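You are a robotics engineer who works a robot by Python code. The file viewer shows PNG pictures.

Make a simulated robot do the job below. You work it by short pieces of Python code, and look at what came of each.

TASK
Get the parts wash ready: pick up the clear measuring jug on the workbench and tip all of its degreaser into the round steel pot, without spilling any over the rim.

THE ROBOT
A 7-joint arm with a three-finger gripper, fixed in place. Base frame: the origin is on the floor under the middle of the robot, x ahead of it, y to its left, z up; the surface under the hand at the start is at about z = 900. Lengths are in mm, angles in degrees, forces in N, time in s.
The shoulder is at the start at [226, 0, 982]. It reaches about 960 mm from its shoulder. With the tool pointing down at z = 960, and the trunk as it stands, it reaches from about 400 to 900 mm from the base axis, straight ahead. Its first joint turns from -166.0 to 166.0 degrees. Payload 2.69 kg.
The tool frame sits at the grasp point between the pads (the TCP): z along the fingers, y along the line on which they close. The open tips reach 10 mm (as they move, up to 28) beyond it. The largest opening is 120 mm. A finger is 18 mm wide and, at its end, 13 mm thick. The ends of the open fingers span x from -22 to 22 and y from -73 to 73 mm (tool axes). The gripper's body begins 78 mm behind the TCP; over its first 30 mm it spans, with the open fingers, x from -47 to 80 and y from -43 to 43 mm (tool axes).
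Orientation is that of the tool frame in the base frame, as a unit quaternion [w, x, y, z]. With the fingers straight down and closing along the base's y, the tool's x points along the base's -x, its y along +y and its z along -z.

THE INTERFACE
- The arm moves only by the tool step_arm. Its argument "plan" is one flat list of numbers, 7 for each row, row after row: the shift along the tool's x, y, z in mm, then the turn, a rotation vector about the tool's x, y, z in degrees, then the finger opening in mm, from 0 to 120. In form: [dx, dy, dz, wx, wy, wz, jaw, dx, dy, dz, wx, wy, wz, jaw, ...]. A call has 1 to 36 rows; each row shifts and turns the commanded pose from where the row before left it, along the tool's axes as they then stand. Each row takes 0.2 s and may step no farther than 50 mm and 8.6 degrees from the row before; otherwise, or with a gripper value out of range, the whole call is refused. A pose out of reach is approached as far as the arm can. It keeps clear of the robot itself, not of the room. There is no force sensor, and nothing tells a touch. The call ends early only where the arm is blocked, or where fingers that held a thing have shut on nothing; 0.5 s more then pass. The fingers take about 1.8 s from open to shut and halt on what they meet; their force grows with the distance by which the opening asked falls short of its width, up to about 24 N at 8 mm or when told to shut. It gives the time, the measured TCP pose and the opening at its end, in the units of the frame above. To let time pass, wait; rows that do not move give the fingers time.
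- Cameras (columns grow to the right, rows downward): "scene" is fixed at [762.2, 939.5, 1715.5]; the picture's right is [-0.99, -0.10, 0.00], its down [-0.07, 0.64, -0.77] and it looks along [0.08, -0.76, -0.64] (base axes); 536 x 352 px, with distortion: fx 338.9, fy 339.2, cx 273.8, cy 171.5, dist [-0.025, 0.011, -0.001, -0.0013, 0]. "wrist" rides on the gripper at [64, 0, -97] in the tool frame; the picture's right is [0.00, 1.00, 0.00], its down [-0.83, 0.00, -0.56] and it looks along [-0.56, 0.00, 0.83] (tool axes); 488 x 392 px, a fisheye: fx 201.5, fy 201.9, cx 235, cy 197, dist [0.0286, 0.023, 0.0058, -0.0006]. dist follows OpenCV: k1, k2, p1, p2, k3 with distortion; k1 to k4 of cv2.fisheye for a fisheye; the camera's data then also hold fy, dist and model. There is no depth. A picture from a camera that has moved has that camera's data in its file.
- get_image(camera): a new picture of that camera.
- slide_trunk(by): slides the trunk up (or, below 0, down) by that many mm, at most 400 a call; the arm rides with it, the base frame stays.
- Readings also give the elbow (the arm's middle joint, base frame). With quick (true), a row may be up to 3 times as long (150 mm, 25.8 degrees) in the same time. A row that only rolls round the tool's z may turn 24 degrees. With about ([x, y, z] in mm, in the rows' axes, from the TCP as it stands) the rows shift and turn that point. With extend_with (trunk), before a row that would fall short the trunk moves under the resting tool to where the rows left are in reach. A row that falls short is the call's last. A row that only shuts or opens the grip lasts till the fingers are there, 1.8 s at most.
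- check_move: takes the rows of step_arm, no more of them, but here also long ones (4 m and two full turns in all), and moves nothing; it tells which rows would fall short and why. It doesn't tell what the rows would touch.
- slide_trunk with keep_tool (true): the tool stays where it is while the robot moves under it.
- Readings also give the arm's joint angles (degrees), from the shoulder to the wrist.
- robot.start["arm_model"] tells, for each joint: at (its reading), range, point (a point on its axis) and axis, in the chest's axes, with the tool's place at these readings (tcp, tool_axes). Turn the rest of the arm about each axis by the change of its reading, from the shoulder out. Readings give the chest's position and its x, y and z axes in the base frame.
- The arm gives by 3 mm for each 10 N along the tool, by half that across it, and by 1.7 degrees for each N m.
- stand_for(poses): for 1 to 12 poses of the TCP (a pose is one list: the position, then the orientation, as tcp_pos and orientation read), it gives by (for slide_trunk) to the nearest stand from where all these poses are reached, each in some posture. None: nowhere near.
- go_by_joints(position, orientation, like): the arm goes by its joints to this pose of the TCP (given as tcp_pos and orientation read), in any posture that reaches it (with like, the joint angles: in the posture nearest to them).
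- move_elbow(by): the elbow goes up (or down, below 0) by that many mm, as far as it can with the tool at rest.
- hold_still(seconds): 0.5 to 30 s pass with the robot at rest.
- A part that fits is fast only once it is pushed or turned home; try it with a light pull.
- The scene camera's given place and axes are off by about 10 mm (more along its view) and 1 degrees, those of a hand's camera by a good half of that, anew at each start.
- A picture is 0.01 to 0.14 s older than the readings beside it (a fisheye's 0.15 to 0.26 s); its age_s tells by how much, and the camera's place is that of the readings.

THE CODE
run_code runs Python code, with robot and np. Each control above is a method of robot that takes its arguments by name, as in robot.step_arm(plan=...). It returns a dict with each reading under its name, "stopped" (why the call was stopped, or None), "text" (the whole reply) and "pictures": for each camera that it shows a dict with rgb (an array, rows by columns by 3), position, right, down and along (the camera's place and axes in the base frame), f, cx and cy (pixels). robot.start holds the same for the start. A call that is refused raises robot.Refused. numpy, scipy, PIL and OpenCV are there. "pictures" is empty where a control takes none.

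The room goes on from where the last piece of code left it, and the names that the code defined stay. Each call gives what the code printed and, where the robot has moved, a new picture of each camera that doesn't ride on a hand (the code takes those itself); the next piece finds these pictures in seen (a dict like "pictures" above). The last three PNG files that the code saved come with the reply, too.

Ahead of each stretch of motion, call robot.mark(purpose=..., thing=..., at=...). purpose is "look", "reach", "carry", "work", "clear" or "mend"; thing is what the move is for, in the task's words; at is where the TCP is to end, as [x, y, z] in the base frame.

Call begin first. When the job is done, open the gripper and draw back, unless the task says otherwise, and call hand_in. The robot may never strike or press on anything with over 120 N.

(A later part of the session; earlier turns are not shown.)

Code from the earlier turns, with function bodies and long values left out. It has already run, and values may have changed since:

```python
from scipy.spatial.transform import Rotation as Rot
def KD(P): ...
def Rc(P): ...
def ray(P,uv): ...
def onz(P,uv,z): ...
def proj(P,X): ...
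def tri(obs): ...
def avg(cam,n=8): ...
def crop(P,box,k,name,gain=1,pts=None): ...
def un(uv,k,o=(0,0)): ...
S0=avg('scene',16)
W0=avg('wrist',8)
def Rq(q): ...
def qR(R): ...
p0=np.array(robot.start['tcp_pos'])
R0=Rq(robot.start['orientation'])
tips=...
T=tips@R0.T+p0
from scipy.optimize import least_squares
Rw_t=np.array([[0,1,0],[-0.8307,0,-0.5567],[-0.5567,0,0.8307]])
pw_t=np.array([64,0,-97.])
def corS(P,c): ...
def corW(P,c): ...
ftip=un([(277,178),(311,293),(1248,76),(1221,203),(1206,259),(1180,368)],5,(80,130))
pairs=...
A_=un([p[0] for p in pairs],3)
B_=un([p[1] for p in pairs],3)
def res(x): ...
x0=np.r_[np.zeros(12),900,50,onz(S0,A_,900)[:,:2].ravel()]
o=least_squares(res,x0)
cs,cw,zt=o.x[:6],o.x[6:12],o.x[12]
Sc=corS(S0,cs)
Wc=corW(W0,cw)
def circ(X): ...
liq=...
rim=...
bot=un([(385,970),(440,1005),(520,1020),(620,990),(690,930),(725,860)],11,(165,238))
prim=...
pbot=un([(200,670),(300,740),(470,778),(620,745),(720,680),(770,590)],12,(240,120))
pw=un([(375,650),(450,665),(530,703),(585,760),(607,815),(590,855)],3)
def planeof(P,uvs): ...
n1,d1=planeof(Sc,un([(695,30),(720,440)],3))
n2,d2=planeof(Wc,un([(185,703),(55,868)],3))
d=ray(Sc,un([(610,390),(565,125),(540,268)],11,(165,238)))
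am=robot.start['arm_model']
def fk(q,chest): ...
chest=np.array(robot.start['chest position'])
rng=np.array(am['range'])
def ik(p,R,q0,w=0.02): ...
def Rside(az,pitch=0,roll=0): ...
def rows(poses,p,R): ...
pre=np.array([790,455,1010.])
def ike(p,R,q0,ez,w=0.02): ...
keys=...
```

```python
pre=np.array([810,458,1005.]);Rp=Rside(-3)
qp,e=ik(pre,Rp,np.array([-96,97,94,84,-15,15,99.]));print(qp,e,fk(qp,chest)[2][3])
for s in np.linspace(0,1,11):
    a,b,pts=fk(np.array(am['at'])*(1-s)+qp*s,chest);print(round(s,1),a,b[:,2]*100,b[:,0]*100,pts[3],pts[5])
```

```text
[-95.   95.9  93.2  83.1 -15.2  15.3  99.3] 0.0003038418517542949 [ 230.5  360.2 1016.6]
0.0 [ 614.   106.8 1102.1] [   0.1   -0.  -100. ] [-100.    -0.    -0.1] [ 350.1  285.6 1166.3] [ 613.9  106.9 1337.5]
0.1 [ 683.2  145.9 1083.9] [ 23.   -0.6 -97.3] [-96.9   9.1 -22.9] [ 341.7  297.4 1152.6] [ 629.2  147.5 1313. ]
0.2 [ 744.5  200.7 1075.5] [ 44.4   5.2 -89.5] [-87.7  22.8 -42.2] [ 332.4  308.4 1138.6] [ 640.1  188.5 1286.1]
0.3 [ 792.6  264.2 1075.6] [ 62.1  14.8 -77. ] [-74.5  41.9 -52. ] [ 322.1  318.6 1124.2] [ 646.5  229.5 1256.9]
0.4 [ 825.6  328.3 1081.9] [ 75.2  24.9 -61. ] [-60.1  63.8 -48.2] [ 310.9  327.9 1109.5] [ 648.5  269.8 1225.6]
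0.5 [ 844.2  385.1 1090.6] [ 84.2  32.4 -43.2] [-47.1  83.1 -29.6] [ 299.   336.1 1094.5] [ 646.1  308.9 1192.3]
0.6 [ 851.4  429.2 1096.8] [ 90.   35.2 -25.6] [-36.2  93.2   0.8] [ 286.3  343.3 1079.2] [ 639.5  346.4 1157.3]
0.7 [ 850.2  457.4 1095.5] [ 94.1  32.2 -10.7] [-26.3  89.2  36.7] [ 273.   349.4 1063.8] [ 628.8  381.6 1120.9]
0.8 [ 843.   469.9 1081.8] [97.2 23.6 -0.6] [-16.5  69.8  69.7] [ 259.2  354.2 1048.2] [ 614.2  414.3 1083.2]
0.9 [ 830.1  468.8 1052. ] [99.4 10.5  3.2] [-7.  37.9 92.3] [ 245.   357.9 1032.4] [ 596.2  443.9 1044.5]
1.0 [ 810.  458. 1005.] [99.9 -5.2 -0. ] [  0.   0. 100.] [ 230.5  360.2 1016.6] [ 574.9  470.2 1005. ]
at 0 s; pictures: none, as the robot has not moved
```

```python
robot.mark(purpose='reach',thing='clear measuring jug',at=pre.tolist())
r=robot.go_by_joints(position=pre.tolist(),orientation=qR(Rp),like=[float(v) for v in qp]);print(r['text'])
def wshot(r,n=12):
    P=avg('wrist',n);P['tcp']=np.array(r['tcp_pos']);P['R']=Rq(r['orientation']);return P
robot.get_image(camera='wrist')
W1=wshot(r);S1=avg('scene',8)
crop(W1,(0,0,488,392),3,'w.png');crop(W1,(80,30,300,230),6,'wj.png',gain=2.5);crop(S1,(140,170,400,352),5,'s.png')
```

```text
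t: 3.4
tcp_pos: [810.6, 457.4, 1003.9]
orientation: [0.016, 0.706, -0.02, 0.708]
opening: 120.0
joint angles: [-94.9, 94.2, 91.7, 83.0, -9.6, 15.1, 95.6]
elbow: [230.1, 360.9, 1008.1]
trunk travel left (down, up): [-559.0, 54.0]
chest position: [127.4, 0.0, 982.4]
chest axes: [[1.0, 0.0, -0.0001], [0.0, 1.0, -0.0001], [0.0001, 0.0001, 1.0]]
at 3 s; pictures: scene, w.png, wj.png, s.png
```

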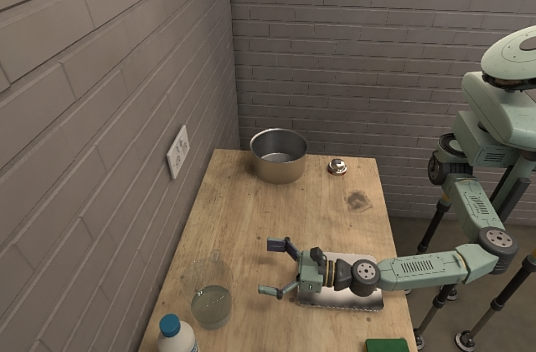

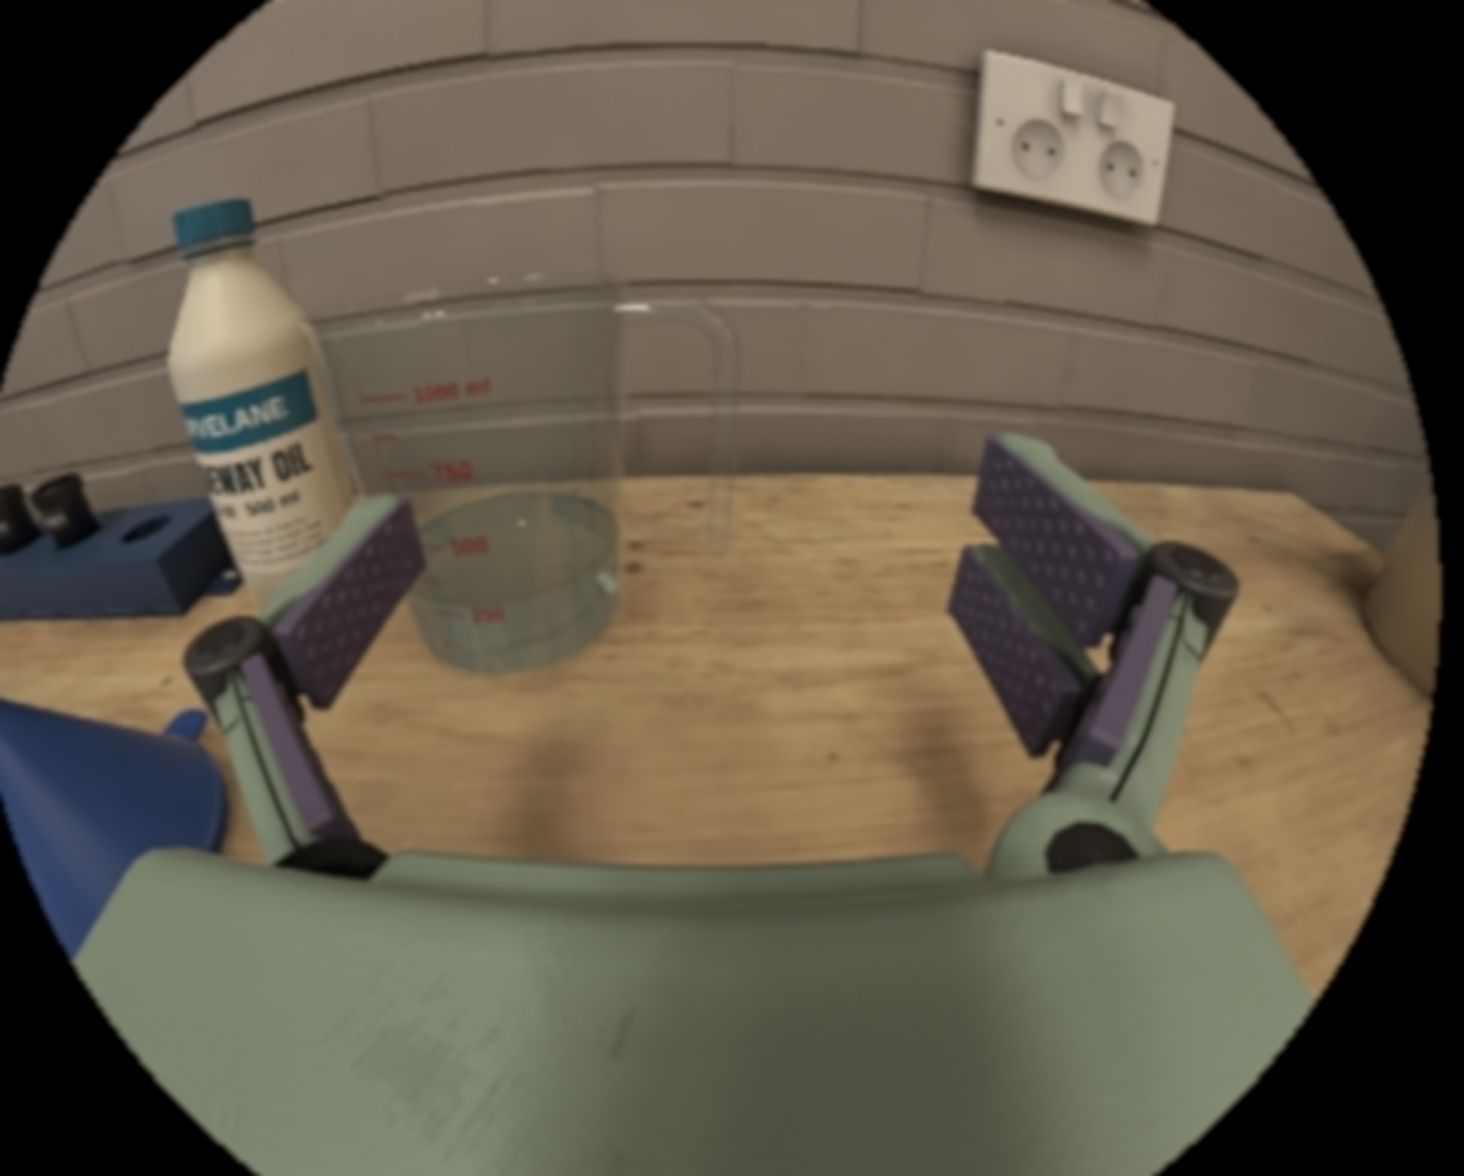

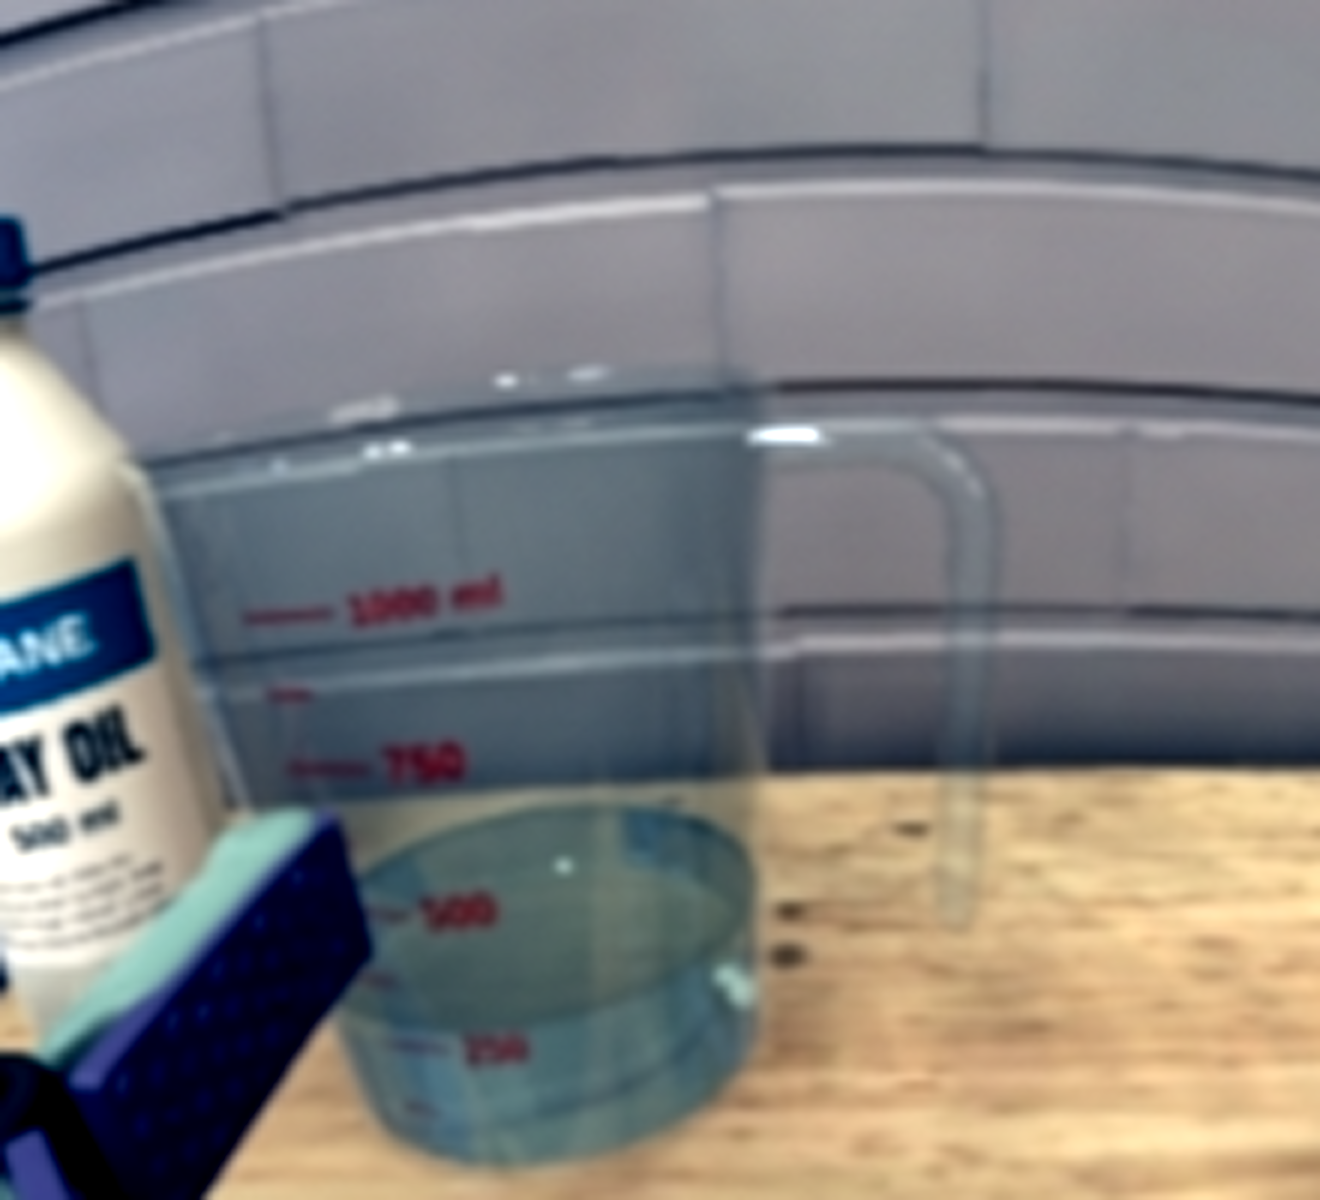

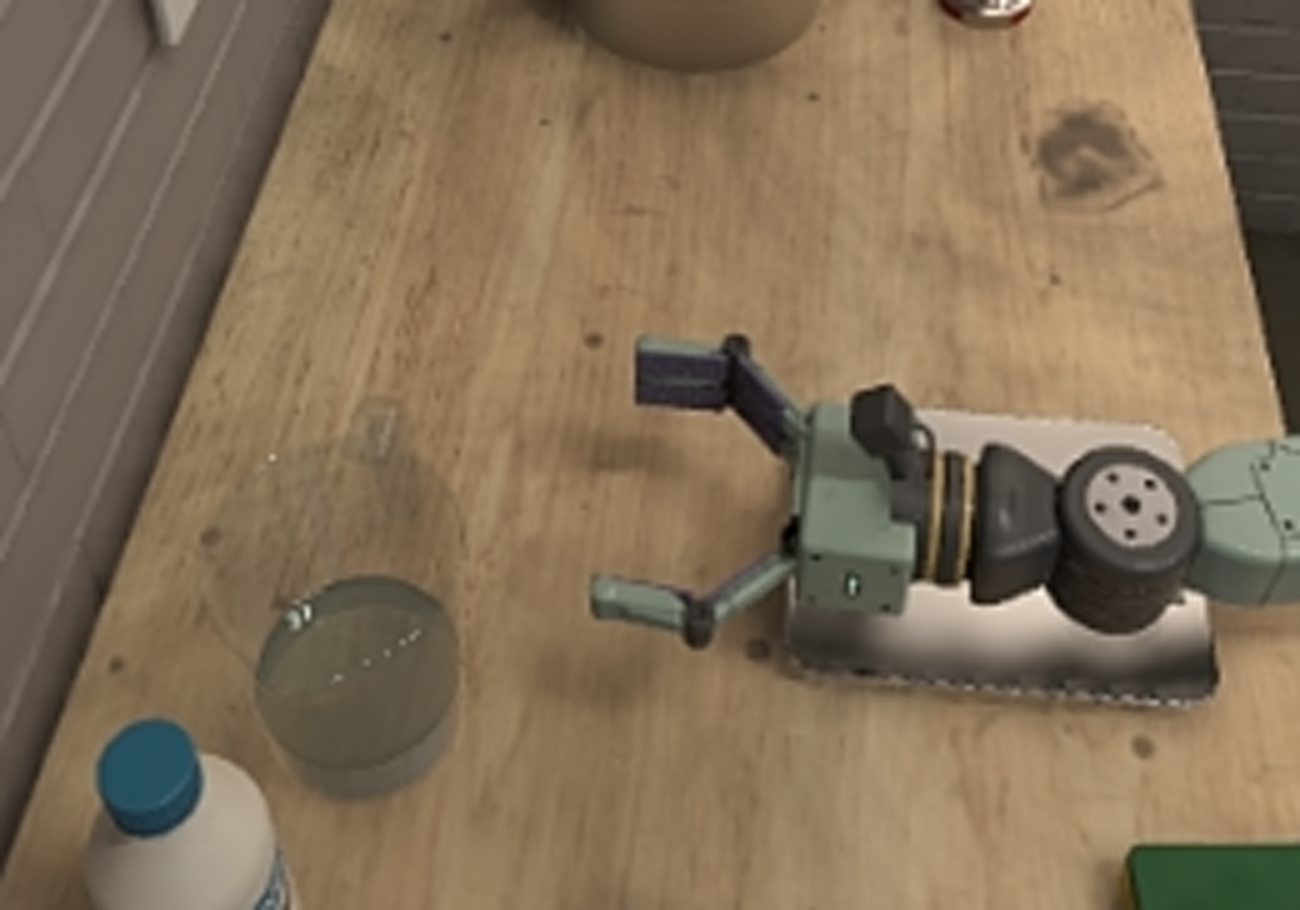

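```python
T1=tips@W1['R'].T+W1['tcp']
a,b,pts=fk(np.array(r['joint angles']),np.array(r['chest position']))
fa=pts[5]-pts[4];ax6=np.cross(fa,b[:,2]);ax6/=np.linalg.norm(ax6);ax6*=np.sign(ax6[2]);wr1=W1['tcp']-235.4*W1['R'][:,2]
crop(S1,(250,230,300,305),14,'a.png',pts=proj(Sc,T1))
feat=[ # (on table, {cam:uv})
 (1,{'S':un((907,568),3),'W0':un((617,540),3)}),(1,{'S':un((776,714),3),'W0':un((948,692),3)}),(1,{'S':un((1168,813),3),'W0':un((1200,137),3)}),
 (1,{'S':un((1052,678),3),'W0':un((916,263),3)}),(1,{'S':un((747,583),3),'W0':un((697,752),3)}),(1,{'S':un((1126,476),3),'W0':un((201,82),3)}),
 (1,{'S':un((188,432),11,(165,238)),'W1':un((788,956),6,(80,30))}),
 (1,{'S':un((643,447),3),'W1':un((1293,492),3)}),
 (0,{'S':un((500,464),3),'W1':un((987,50),3)}),(0,{'S':un((522,538),3),'W1':un((975,186),3)}),(0,{'S':un((555,374),3),'W1':un((1175,102),3)}),(0,{'S':un((571,445),3),'W1':un((1157,225),3)}),
 (0,{'S':un((509,967),3),'W0':un((1340,914),3),'W1':un((211,204),3)}),
]
def res2(x):
    cs,cw,zt,h=x[:6],x[6:12],x[12],x[13];X=x[14:].reshape(-1,3)
    C={'S':corS(S0,cs),'W0':corW(W0,cw),'W1':corW(W1,cw)};s=C['S'];r=[]
    for (t,ob),Xi in zip(feat,X):
        for k,uv in ob.items(): r.append((proj(C[k],Xi)[0]-uv)/(.5 if t else 1.))
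        if t: r.append([(Xi[2]-zt)/.2])
    r+=[(proj(C['W0'],T[:6])-ftip).ravel()/.7,
       (proj(s,T[[8,11]])-un([(260,924),(140,918)],8,(320,55))).ravel()/1.,
       (proj(s,T1[[2,5,0]])-un([(637,347),(637,404),(592,577)],5,(140,170))).ravel()/.5,
       (proj(s,np.array([613.7,106.9,1337.5])+h*np.array([.6343,.7731,0]))-un([(226,238)],8,(320,55))).ravel()/.7,
       (proj(s,wr1+h*ax6)-un([(1131,504)],5,(140,170))).ravel()/.7,
       cs[:3]/10,cs[3:]/1,cw[:3]/5,cw[3:]/.6,[(zt-900)/8,(h-45)/15]]
    return np.concatenate(r)
C={'S':Sc,'W0':Wc,'W1':corW(W1,cw)}
X0=np.array([tri([(C[k],uv) for k,uv in ob.items()])[0] for t,ob in feat])
o=least_squares(res2,np.r_[cs,cw,zt,40,X0.ravel()]);print(o.x[:14],o.cost);print(o.fun);print(o.x[14:].reshape(-1,3))
cs,cw,zt=o.x[:6],o.x[6:12],o.x[12]
Sc=corS(S0,cs);Wc=corW(W0,cw);W1c=corW(W1,cw)
print('bot',circ(onz(Sc,bot,zt+3)))
lw=un([(380,870),(500,820),(620,805),(720,825),(755,880),(700,965),(560,1015),(440,1028),(350,1010)],6,(80,30))
for z in (40,45,50): print('liq',z,circ(onz(Sc,liq,zt+z)),circ(onz(W1c,lw,zt+z)))
for z in (140,145,150,155): print('rim',z,circ(onz(Sc,rim,zt+z)))
print('bar end',tri([(Sc,un((610,385),11,(165,238))),(W1c,un((955,915),6,(80,30)))]))
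print('bar corner',tri([(Sc,un((560,128),11,(165,238))),(W1c,un((975,455),6,(80,30)))]))
print('root',tri([(Sc,un((530,262),11,(165,238))),(W1c,un((765,435),6,(80,30)))]))
def onx(P,uv,x):
    d=ray(P,uv); o=np.array(P['position']); return o+d*((x-o[0])/d[:,0])[:,None]
print(onx(W1c,un([(948,540),(1000,540),(943,700),(992,700),(935,900),(976,900),(765,540),(765,700),(760,900),(850,460),(765,380),(120,460)],6,(80,30)),932))
for z in (105,110,115): print('pot',z,circ(onz(Sc,prim,zt+z)),circ(onz(Wc,pw,zt+z)))
print('pb',circ(onz(Sc,pbot,zt)))
Sa=avg('scene',48)
crop(Sa,(195,240,240,285),22,'sj.png',gain=5)
crop(W1,(195,85,265,195),10,'wj.png',gain=2.5)
```

```text
[  4.3  -2.6   6.7   0.9   1.7  -0.8  -8.5   1.9  -2.   -0.9   0.9   0.3
 893.2  39.6] 499.7375116421954
[  0.1  -0.9   0.3   0.   -0.1   0.1  -1.6   1.    0.3  -0.2  -1.3   4.9
  -2.9  -0.9   0.9  -0.9   1.3  -0.4  -0.4   0.2   1.3  -1.8   0.9   1.1
  -0.3  -0.7  -0.6   0.1  -0.3  -0.    9.1  18.3   8.4 -14.3  -1.1  -0.4
  -3.8  -3.1   6.4   0.6   2.2  -3.   -2.2   1.4   1.3  -2.2  -1.5   0.9
   2.1  -1.9  -1.8   0.8   1.3  -1.4  -1.3   0.5  -0.8  -2.9   2.1   2.3
  -1.1   2.9  -1.4   1.2  -2.    3.4   0.1  -1.6   0.1   0.5   0.9   0.2
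   0.5   1.4  -0.4   0.6  -0.7   0.1  -3.4  -1.3  -3.9  -3.2  -2.1  -4.8
   1.2  -0.3  -1.   -2.1   0.4  -0.3   0.7   0.9   1.7  -0.8  -1.7   0.4
  -0.4  -1.5   1.4   0.5  -0.8  -0.4]
[[ 721.5   61.6  893.2]
 [ 848.8  291.   893.2]
 [ 469.   378.2  893.4]
 [ 564.8  217.6  893.3]
 [ 903.4  106.1  893.2]
 [ 437.7 -148.3  893.2]
 [1020.1  475.9  893. ]
 [1084.2 -140.2  893.4]
 [1082.3  272.8 1185.2]
 [1078.6  276.  1100.9]
 [1075.3  132.6 1183.9]
 [1072.3  135.8 1100. ]
 [ 969.6  661.6 1101.9]]
bot [931.4 542.   44.5   0.1]
liq 40 [934.  536.6  50.1   0.8] [959.1 537.6  53.6   1. ]
liq 45 [932.9 539.1  49.8   0.8] [949.3 534.6  51.4   1. ]
liq 50 [931.8 541.6  49.5   0.7] [939.5 531.5  49.3   0.9]
rim 140 [937.2 532.8  59.5   0.6]
rim 145 [936.  535.8  59.1   0.6]
rim 150 [934.7 538.7  58.6   0.6]
rim 155 [933.5 541.6  58.2   0.6]
bar end (array([931.9, 446. , 935.2]), [np.float64(5.014449569524847), np.float64(5.014449569525096)])
bar corner (array([ 935.9,  441.2, 1029. ]), [np.float64(4.189536104778741), np.float64(4.189536104778449)])
root (array([ 934.2,  479.1, 1033.8]), [np.float64(4.703370040863741), np.float64(4.703370040863903)])
[[ 932.   443.1 1016.3]
 [ 932.   433.6 1016.2]
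 [ 932.   444.2  985.4]
 [ 932.   434.8  985.1]
 [ 932.   446.2  942.3]
 [ 932.   437.7  941.9]
 [ 932.   476.1 1017.6]
 [ 932.   478.   986.9]
 [ 932.   482.2  944.1]
 [ 932.   460.3 1031.5]
 [ 932.   474.6 1046.5]
 [ 932.   599.6 1047.3]]
pot 105 [817.3 -47.  101.8   0.9] [823.2 -48.1 104.1   0.8]
pot 110 [816.9 -40.2 101.1   0.9] [816.7 -44.2 101.5   0.7]
pot 115 [816.6 -33.4 100.4   0.9] [810.1 -40.3  98.9   0.7]
pb [816.4 -48.3  96.8   1.3]
at 3 s; pictures: a.png, sj.png, wj.png
```

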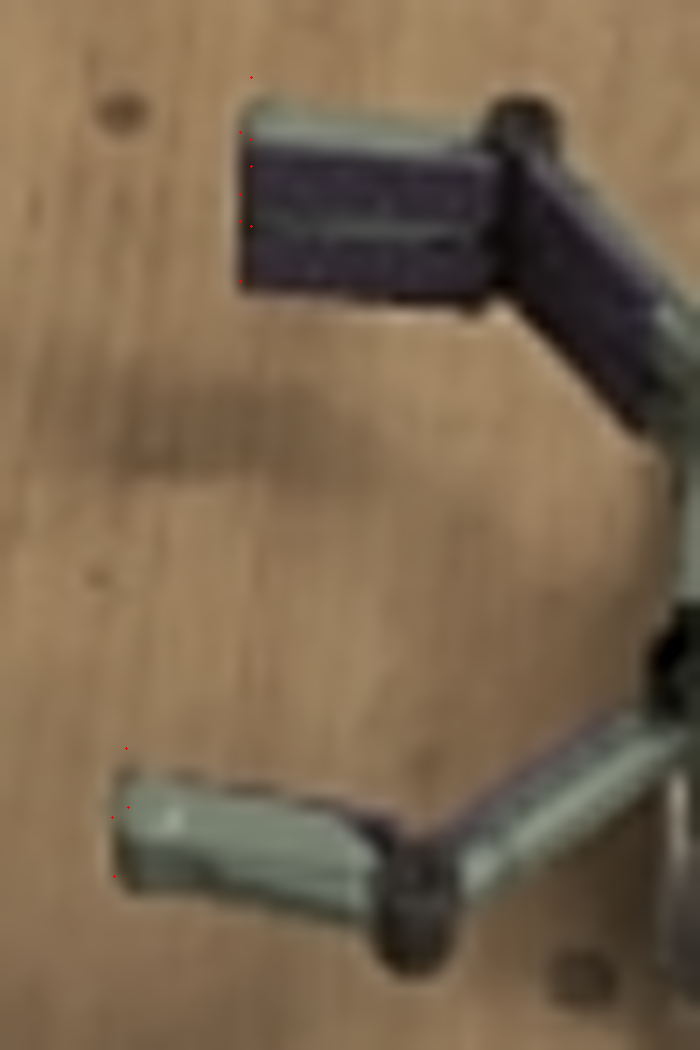

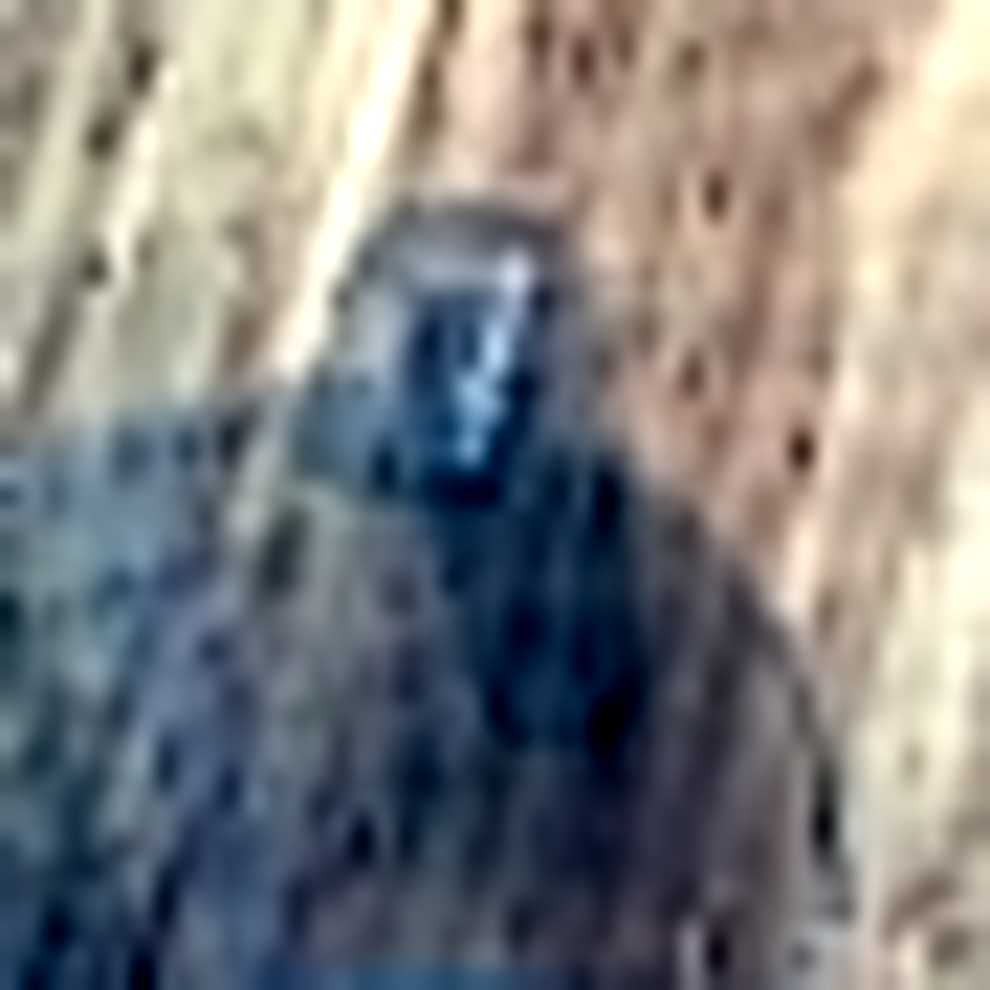

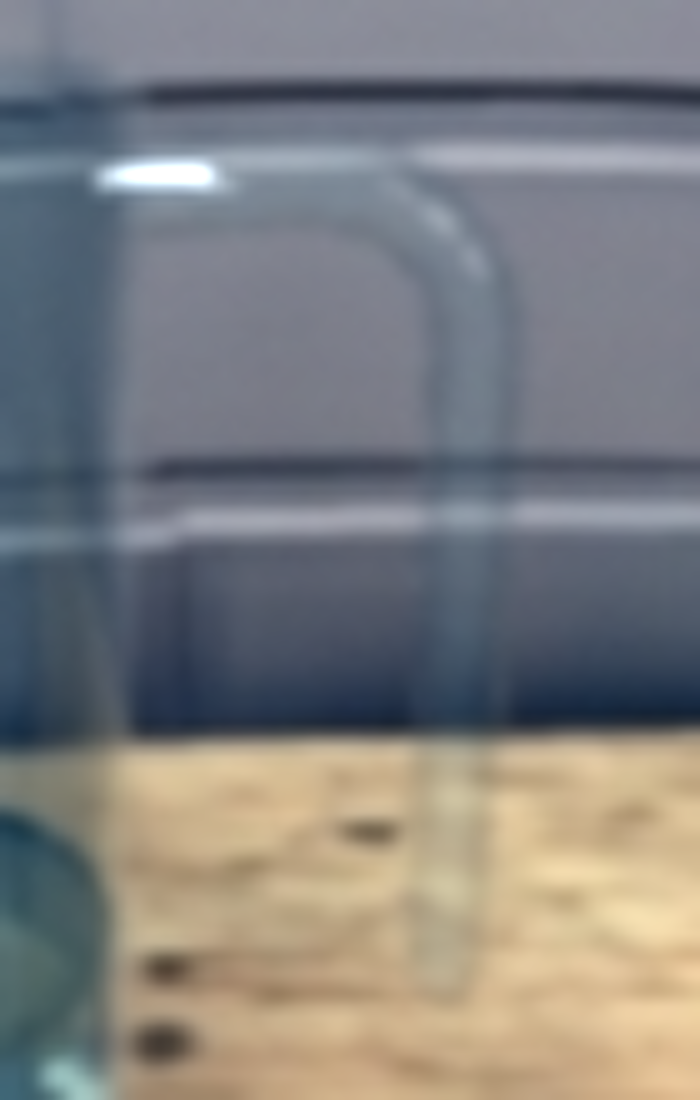

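```python
feat.pop(6)
C={'S':Sc,'W0':Wc,'W1':corW(W1,cw)}
X0=np.array([tri([(C[k],uv) for k,uv in ob.items()])[0] for t,ob in feat])
o=least_squares(res2,np.r_[cs,cw,zt,40,X0.ravel()],loss='soft_l1');print(o.x[:14],o.cost);print(o.fun);print(o.x[14:].reshape(-1,3))
cs,cw,zt=o.x[:6],o.x[6:12],o.x[12]
Sc=corS(S0,cs);Wc=corW(W0,cw);W1c=corW(W1,cw)
print(onz(Sc,un([(188,432),(335,580)],11,(165,238)),zt),onz(W1c,un([(788,956),(790,910),(910,828)],6,(80,30)),zt))
print('bot',circ(onz(Sc,bot,zt+3)))
for z in (40,45,50): print('liq',z,circ(onz(Sc,liq,zt+z)),circ(onz(W1c,lw,zt+z)))
for z in (140,145,150,155): print('rim',z,circ(onz(Sc,rim,zt+z)))
print('bar end',tri([(Sc,un((565,735),22,(195,240))),(W1c,un((445,985),10,(195,85)))]))
print('bar corner',tri([(Sc,un((480,205),22,(195,240))),(W1c,un((470,200),10,(195,85)))]))
print('root',tri([(Sc,un((395,470),22,(195,240))),(W1c,un((125,190),10,(195,85)))]))
print(onx(W1c,un([(948,540),(1000,540),(943,700),(992,700),(935,900),(976,900),(765,540),(765,700),(760,900),(850,460),(765,380),(120,460)],6,(80,30)),934))
print(onz(Sc,un([(295,455),(495,500),(385,215),(565,230)],22,(195,240)),1033),onz(Sc,un([(485,720),(645,740)],22,(195,240)),942))
for z in (105,110,115): print('pot',z,circ(onz(Sc,prim,zt+z)),circ(onz(Wc,pw,zt+z)))
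print('pb',circ(onz(Sc,pbot,zt)))
```

```text
[ -6.6   1.1   2.9   0.4   0.5  -0.8  -5.5   2.6  -1.9  -0.4  -0.6   0.1
 897.   36.4] 10.41713499477071
[ 0.3 -0.1  0.   0.2 -0.   0.  -0.   0.   0.  -0.  -0.2  0.3 -0.1 -0.1
  0.1  0.4 -0.1  0.   0.2 -0.  -0.1  0.1 -0.1 -0.1  0.  -0.5 -0.5  0.1
 -0.2 -0.   0.4 -0.3 -0.3 -0.1 -0.   0.1 -0.2 -0.1  0.1 -0.2  0.5  0.3
 -0.2 -0.3  0.3  0.2 -0.1 -0.5  0.6  0.5 -0.2 -0.  -0.5  0.   0.8 -0.3
  0.6  0.5 -0.6 -0.1  0.8  0.1 -1.  -0.3  0.5  0.3 -0.1 -0.4  0.3  0.4
  1.2  0.   0.9 -1.1  1.8 -1.1  0.2  0.6 -1.6  0.5 -0.3  1.  -0.6 -0.7
  0.1  0.3  0.4  0.5 -0.8 -1.1  0.5 -0.4 -0.7 -1.   0.2 -0.4 -0.6]
[[ 727.1   59.6  897. ]
 [ 854.4  289.7  897. ]
 [ 475.   371.7  897. ]
 [ 569.5  214.3  897. ]
 [ 911.8  104.   897. ]
 [ 445.  -147.3  897. ]
 [1089.7 -144.8  897. ]
 [1090.6  270.1 1183.4]
 [1087.5  272.2 1097.8]
 [1085.8  126.5 1182.7]
 [1083.5  127.7 1097.3]
 [ 969.7  662.2 1100.7]]
[[1046.9  444.9  897. ]
 [ 999.7  481.   897. ]] [[ 978.5  482.9  897. ]
 [1002.6  483.3  897. ]
 [1051.4  448.1  897. ]]
bot [936.7 538.7  44.3   0.1]
liq 40 [939.  533.1  50.3   0.7] [941.6 534.3  49.2   1. ]
liq 45 [937.9 535.7  50.    0.7] [932.4 531.3  47.2   1. ]
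liq 50 [936.7 538.3  49.7   0.7] [923.2 528.3  45.2   0.9]
rim 140 [940.3 530.3  59.8   0.6]
rim 145 [939.  533.3  59.4   0.6]
rim 150 [937.6 536.3  58.9   0.6]
rim 155 [936.3 539.3  58.5   0.6]
bar end (array([936.9, 442.5, 929.6]), [np.float64(0.4697188710358041), np.float64(0.4697188710358674)])
bar corner (array([ 937.6,  439.5, 1029.3]), [np.float64(0.01138738993407697), np.float64(0.011387389933870928)])
root (array([ 938.5,  476.9, 1031.6]), [np.float64(0.203086537734363), np.float64(0.20308653773448473)])
[[ 934.   444.2 1013.1]
 [ 934.   434.6 1013. ]
 [ 934.   445.2  981.4]
 [ 934.   435.7  981.2]
 [ 934.   447.   936.9]
 [ 934.   438.3  936.6]
 [ 934.   477.7 1014.2]
 [ 934.   479.6  982.8]
 [ 934.   483.9  938.6]
 [ 934.   461.7 1028.4]
 [ 934.   476.1 1043.6]
 [ 934.   603.3 1044.1]]
[[ 949.4  476.8 1033. ]
 [ 926.6  480.3 1033. ]
 [ 946.9  444.6 1033. ]
 [ 926.5  444.6 1033. ]] [[943.8 449.8 942. ]
 [924.3 450.6 942. ]]
pot 105 [821.8 -54.3 103.    1.9] [830.3 -52.2 107.6   1.1]
pot 110 [821.3 -47.3 102.3   1.9] [823.4 -48.1 104.9   1.1]
pot 115 [820.9 -40.4 101.6   1.9] [816.4 -44.  102.2   1. ]
pb [821.4 -53.5  96.    1.2]
at 3 s; pictures: none, as the robot has not moved
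```

```python
from scipy.spatial.transform import Slerp
def ease(s): return s*s*(3-2*s)
def seg(pa,Ra,pb,Rb,n,j,e=ease):
    sl=Slerp([0,1],Rot.from_matrix([Ra,Rb]))
    return [(pa+(pb-pa)*e(i/n),sl(e(i/n)).as_matrix(),j) for i in range(1,n+1)]
cur=[pre.copy(),Rp.copy()]
def go(poses,**k):
    global r
    r=robot.step_arm(plan=rows(poses,*cur),**k);cur[0],cur[1]=poses[-1][0],poses[-1][1]
    print(r['text']);print('stopped',r['stopped'],'err',np.array(r['tcp_pos'])-cur[0],np.degrees(Rot.from_matrix(Rq(r['orientation'])@cur[1].T).as_rotvec()))
    return r
Rg=Rside(-1,0,2);pg=np.array([929,440.2,992.])
robot.mark(purpose='reach',thing='clear measuring jug',at=pg.tolist())
go(seg(*cur,pg-55*Rg[:,2],Rg,9,28))
W2=wshot(r);S2=avg('scene',12);W2c=corW(W2,cw)
bar=np.array([[936.5,440+d+(992-z)*.04,z] for d in (-4.75,4.75) for z in range(935,1020,10)])
crop(W2,(100,40,340,300),5,'w.png',gain=1.8,pts=proj(W2c,bar));crop(S2,(170,220,300,340),8,'s.png',gain=1.5)
```

```text
t: 5.5
tcp_pos: [874.4, 441.0, 992.7]
orientation: [-0.006, 0.707, -0.019, 0.707]
opening: 28.3
joint angles: [-85.7, 92.3, 91.4, 77.3, -7.0, 9.5, 96.5]
elbow: [287.2, 359.7, 994.1]
joints allow a turn about the tool's z of: [130.0, -320.0]
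trunk travel left (down, up): [-559.0, 54.0]
chest position: [127.4, -0.1, 982.4]
chest axes: [[1.0, 0.0, 0.0], [0.0, 1.0, 0.0], [0.0, 0.0, 1.0]]
stopped None err [ 0.4 -0.2  0.7] [ 0.   0.  -0.1]
at 6 s; pictures: scene, w.png, s.png
```

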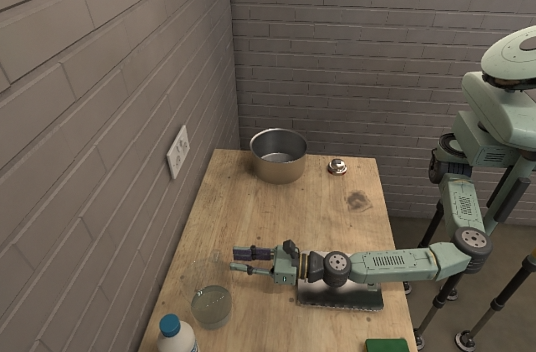

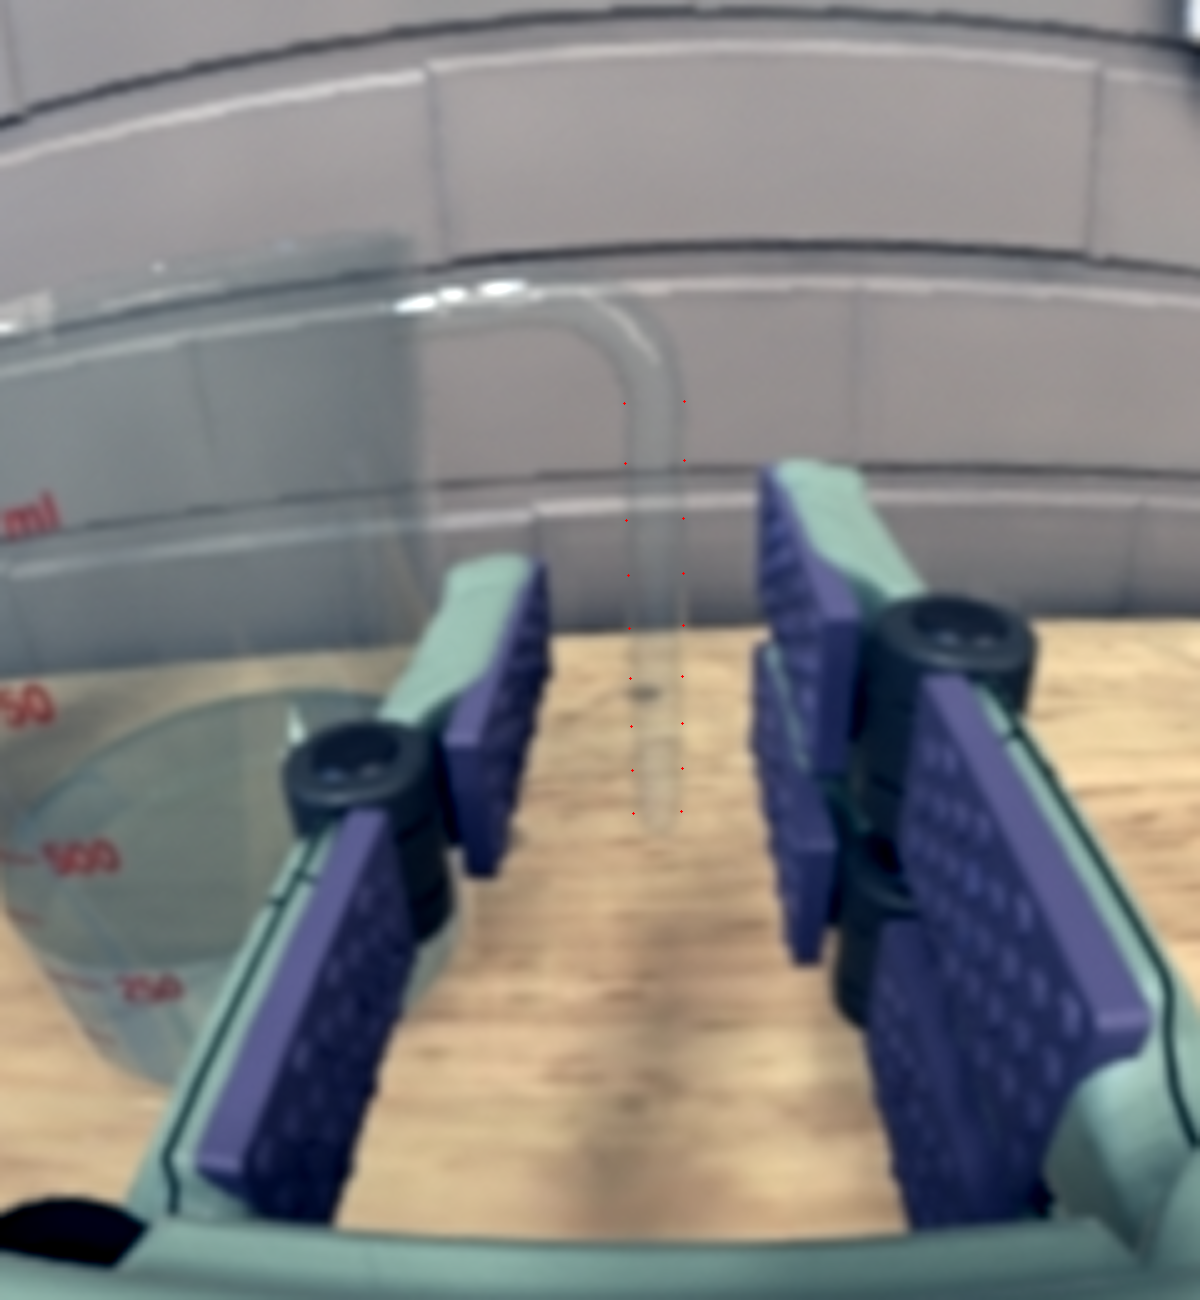

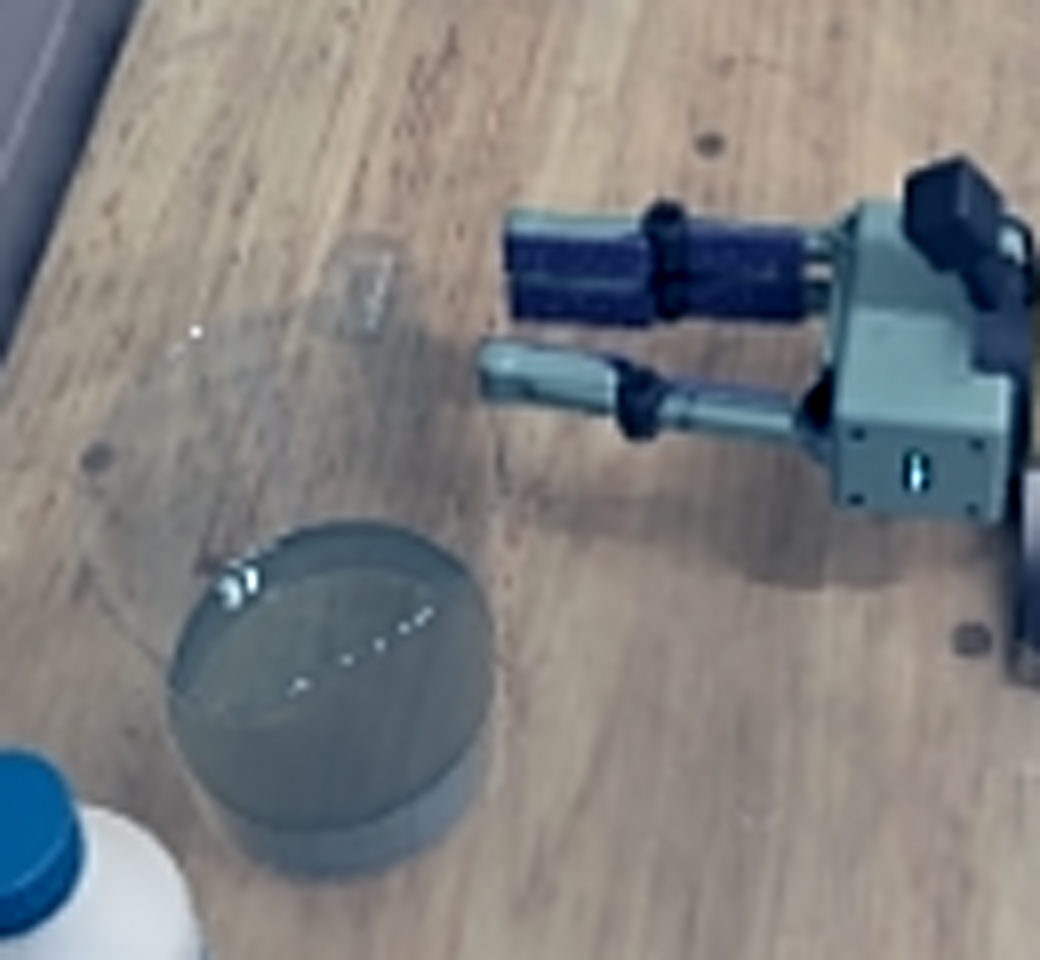

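```python
pg=np.array([928.5,440.1,991.5])
robot.mark(purpose='reach',thing='clear measuring jug',at=pg.tolist())
go(seg(*cur,pg,Rg,6,28)+[(pg,Rg,28),(pg,Rg,0)])
W3=wshot(r);S3=avg('scene',12);W3c=corW(W3,cw)
crop(W3,(0,0,360,330),4,'w.png',gain=1.8,pts=proj(W3c,bar));crop(S3,(170,220,300,340),8,'s.png',gain=1.5)
```

```text
t: 7.9
tcp_pos: [928.0, 440.9, 992.6]
orientation: [-0.005, 0.707, -0.02, 0.707]
opening: 9.2
joint angles: [-76.1, 92.1, 91.8, 65.1, -6.0, 12.1, 95.4]
elbow: [345.9, 340.0, 993.8]
joints allow a turn about the tool's z of: [120.0, -310.0]
trunk travel left (down, up): [-559.0, 54.0]
chest position: [127.4, -0.1, 982.4]
chest axes: [[1.0, 0.0, 0.0], [0.0, 1.0, 0.0], [0.0, 0.0, 1.0]]
stopped None err [-0.5  0.8  1.1] [ 0.   0.  -0.2]
at 8 s; pictures: scene, w.png, s.png
```

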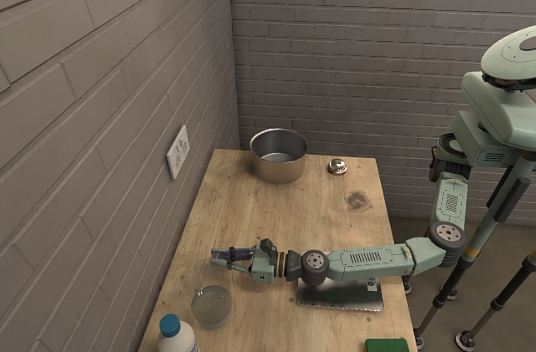

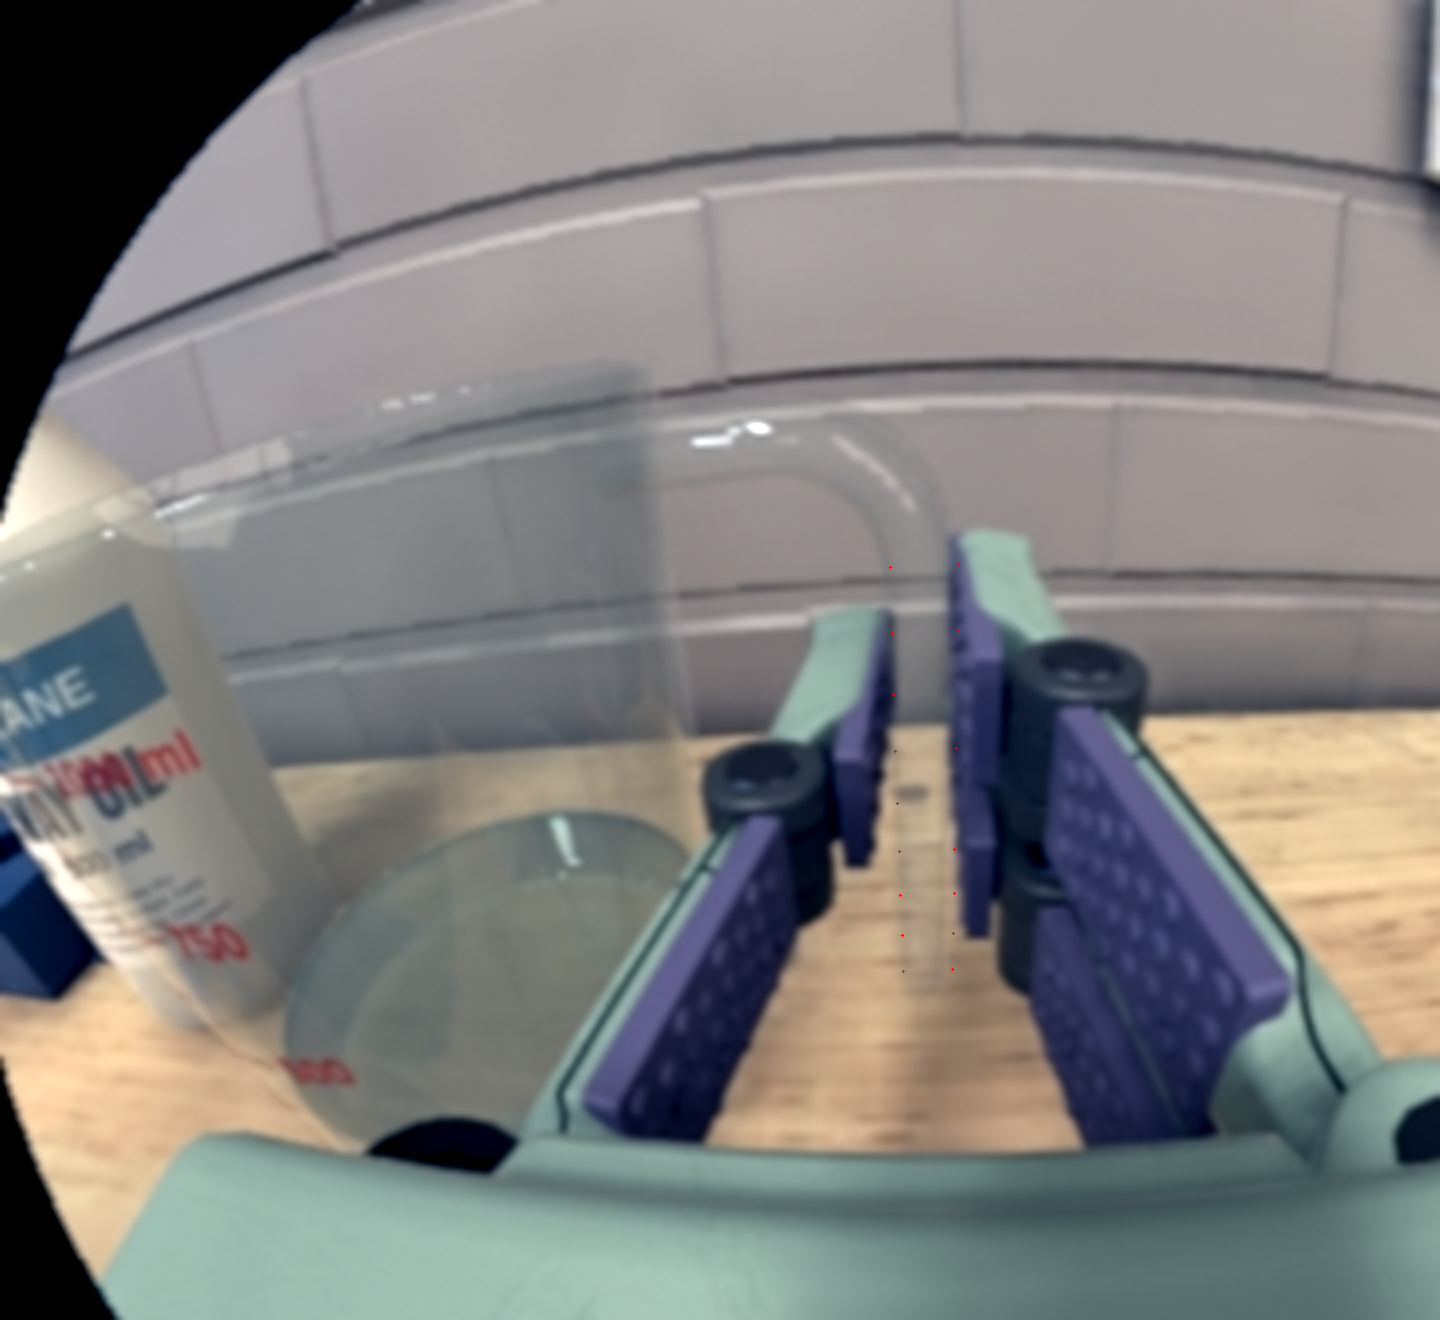

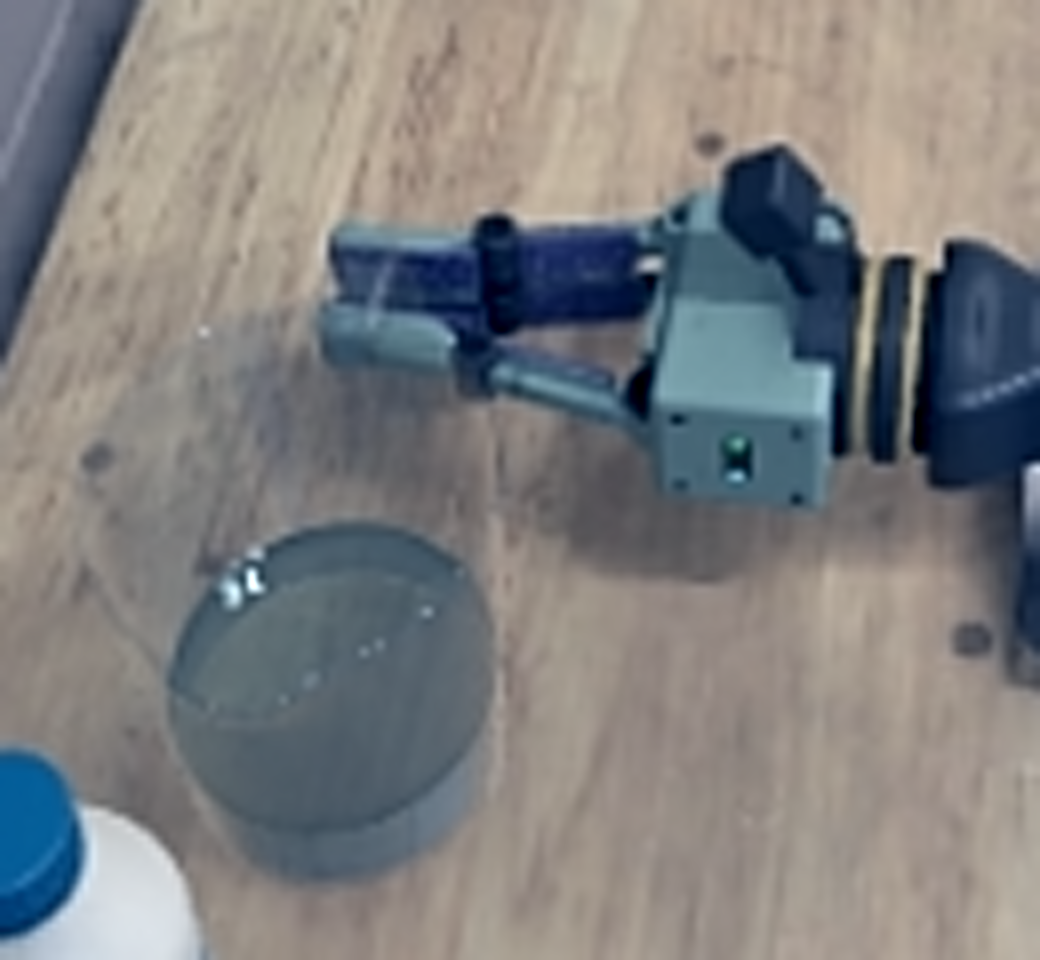

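```python
pgm=np.array(r['tcp_pos']);Rgm=Rq(r['orientation'])
pl=pg+[-4,-8,50]
robot.mark(purpose='carry',thing='clear measuring jug',at=pl.tolist())
go(seg(*cur,pl,Rg,6,0))
W4=wshot(r);S4=avg('scene',12);W4c=corW(W4,cw)
crop(W4,(0,0,360,330),4,'w.png',gain=1.8,pts=proj(W3c,bar));crop(S4,(160,200,300,340),8,'s.png',gain=1.5)
```

```text
t: 9.6
tcp_pos: [925.5, 433.1, 1041.2]
orientation: [-0.005, 0.708, -0.017, 0.706]
opening: 9.4
joint angles: [-76.9, 98.6, 93.4, 67.1, -7.3, 11.1, 89.8]
elbow: [340.1, 337.9, 1035.4]
joints allow a turn about the tool's z of: [130.0, -300.0]
trunk travel left (down, up): [-559.0, 54.0]
chest position: [127.7, 0.1, 982.3]
chest axes: [[1.0, 0.0, -0.0004], [0.0, 1.0, -0.0003], [0.0004, 0.0003, 1.0]]
stopped None err [ 1.   1.  -0.3] [-0.2  0.2  0. ]
at 10 s; pictures: scene, w.png, s.png
```

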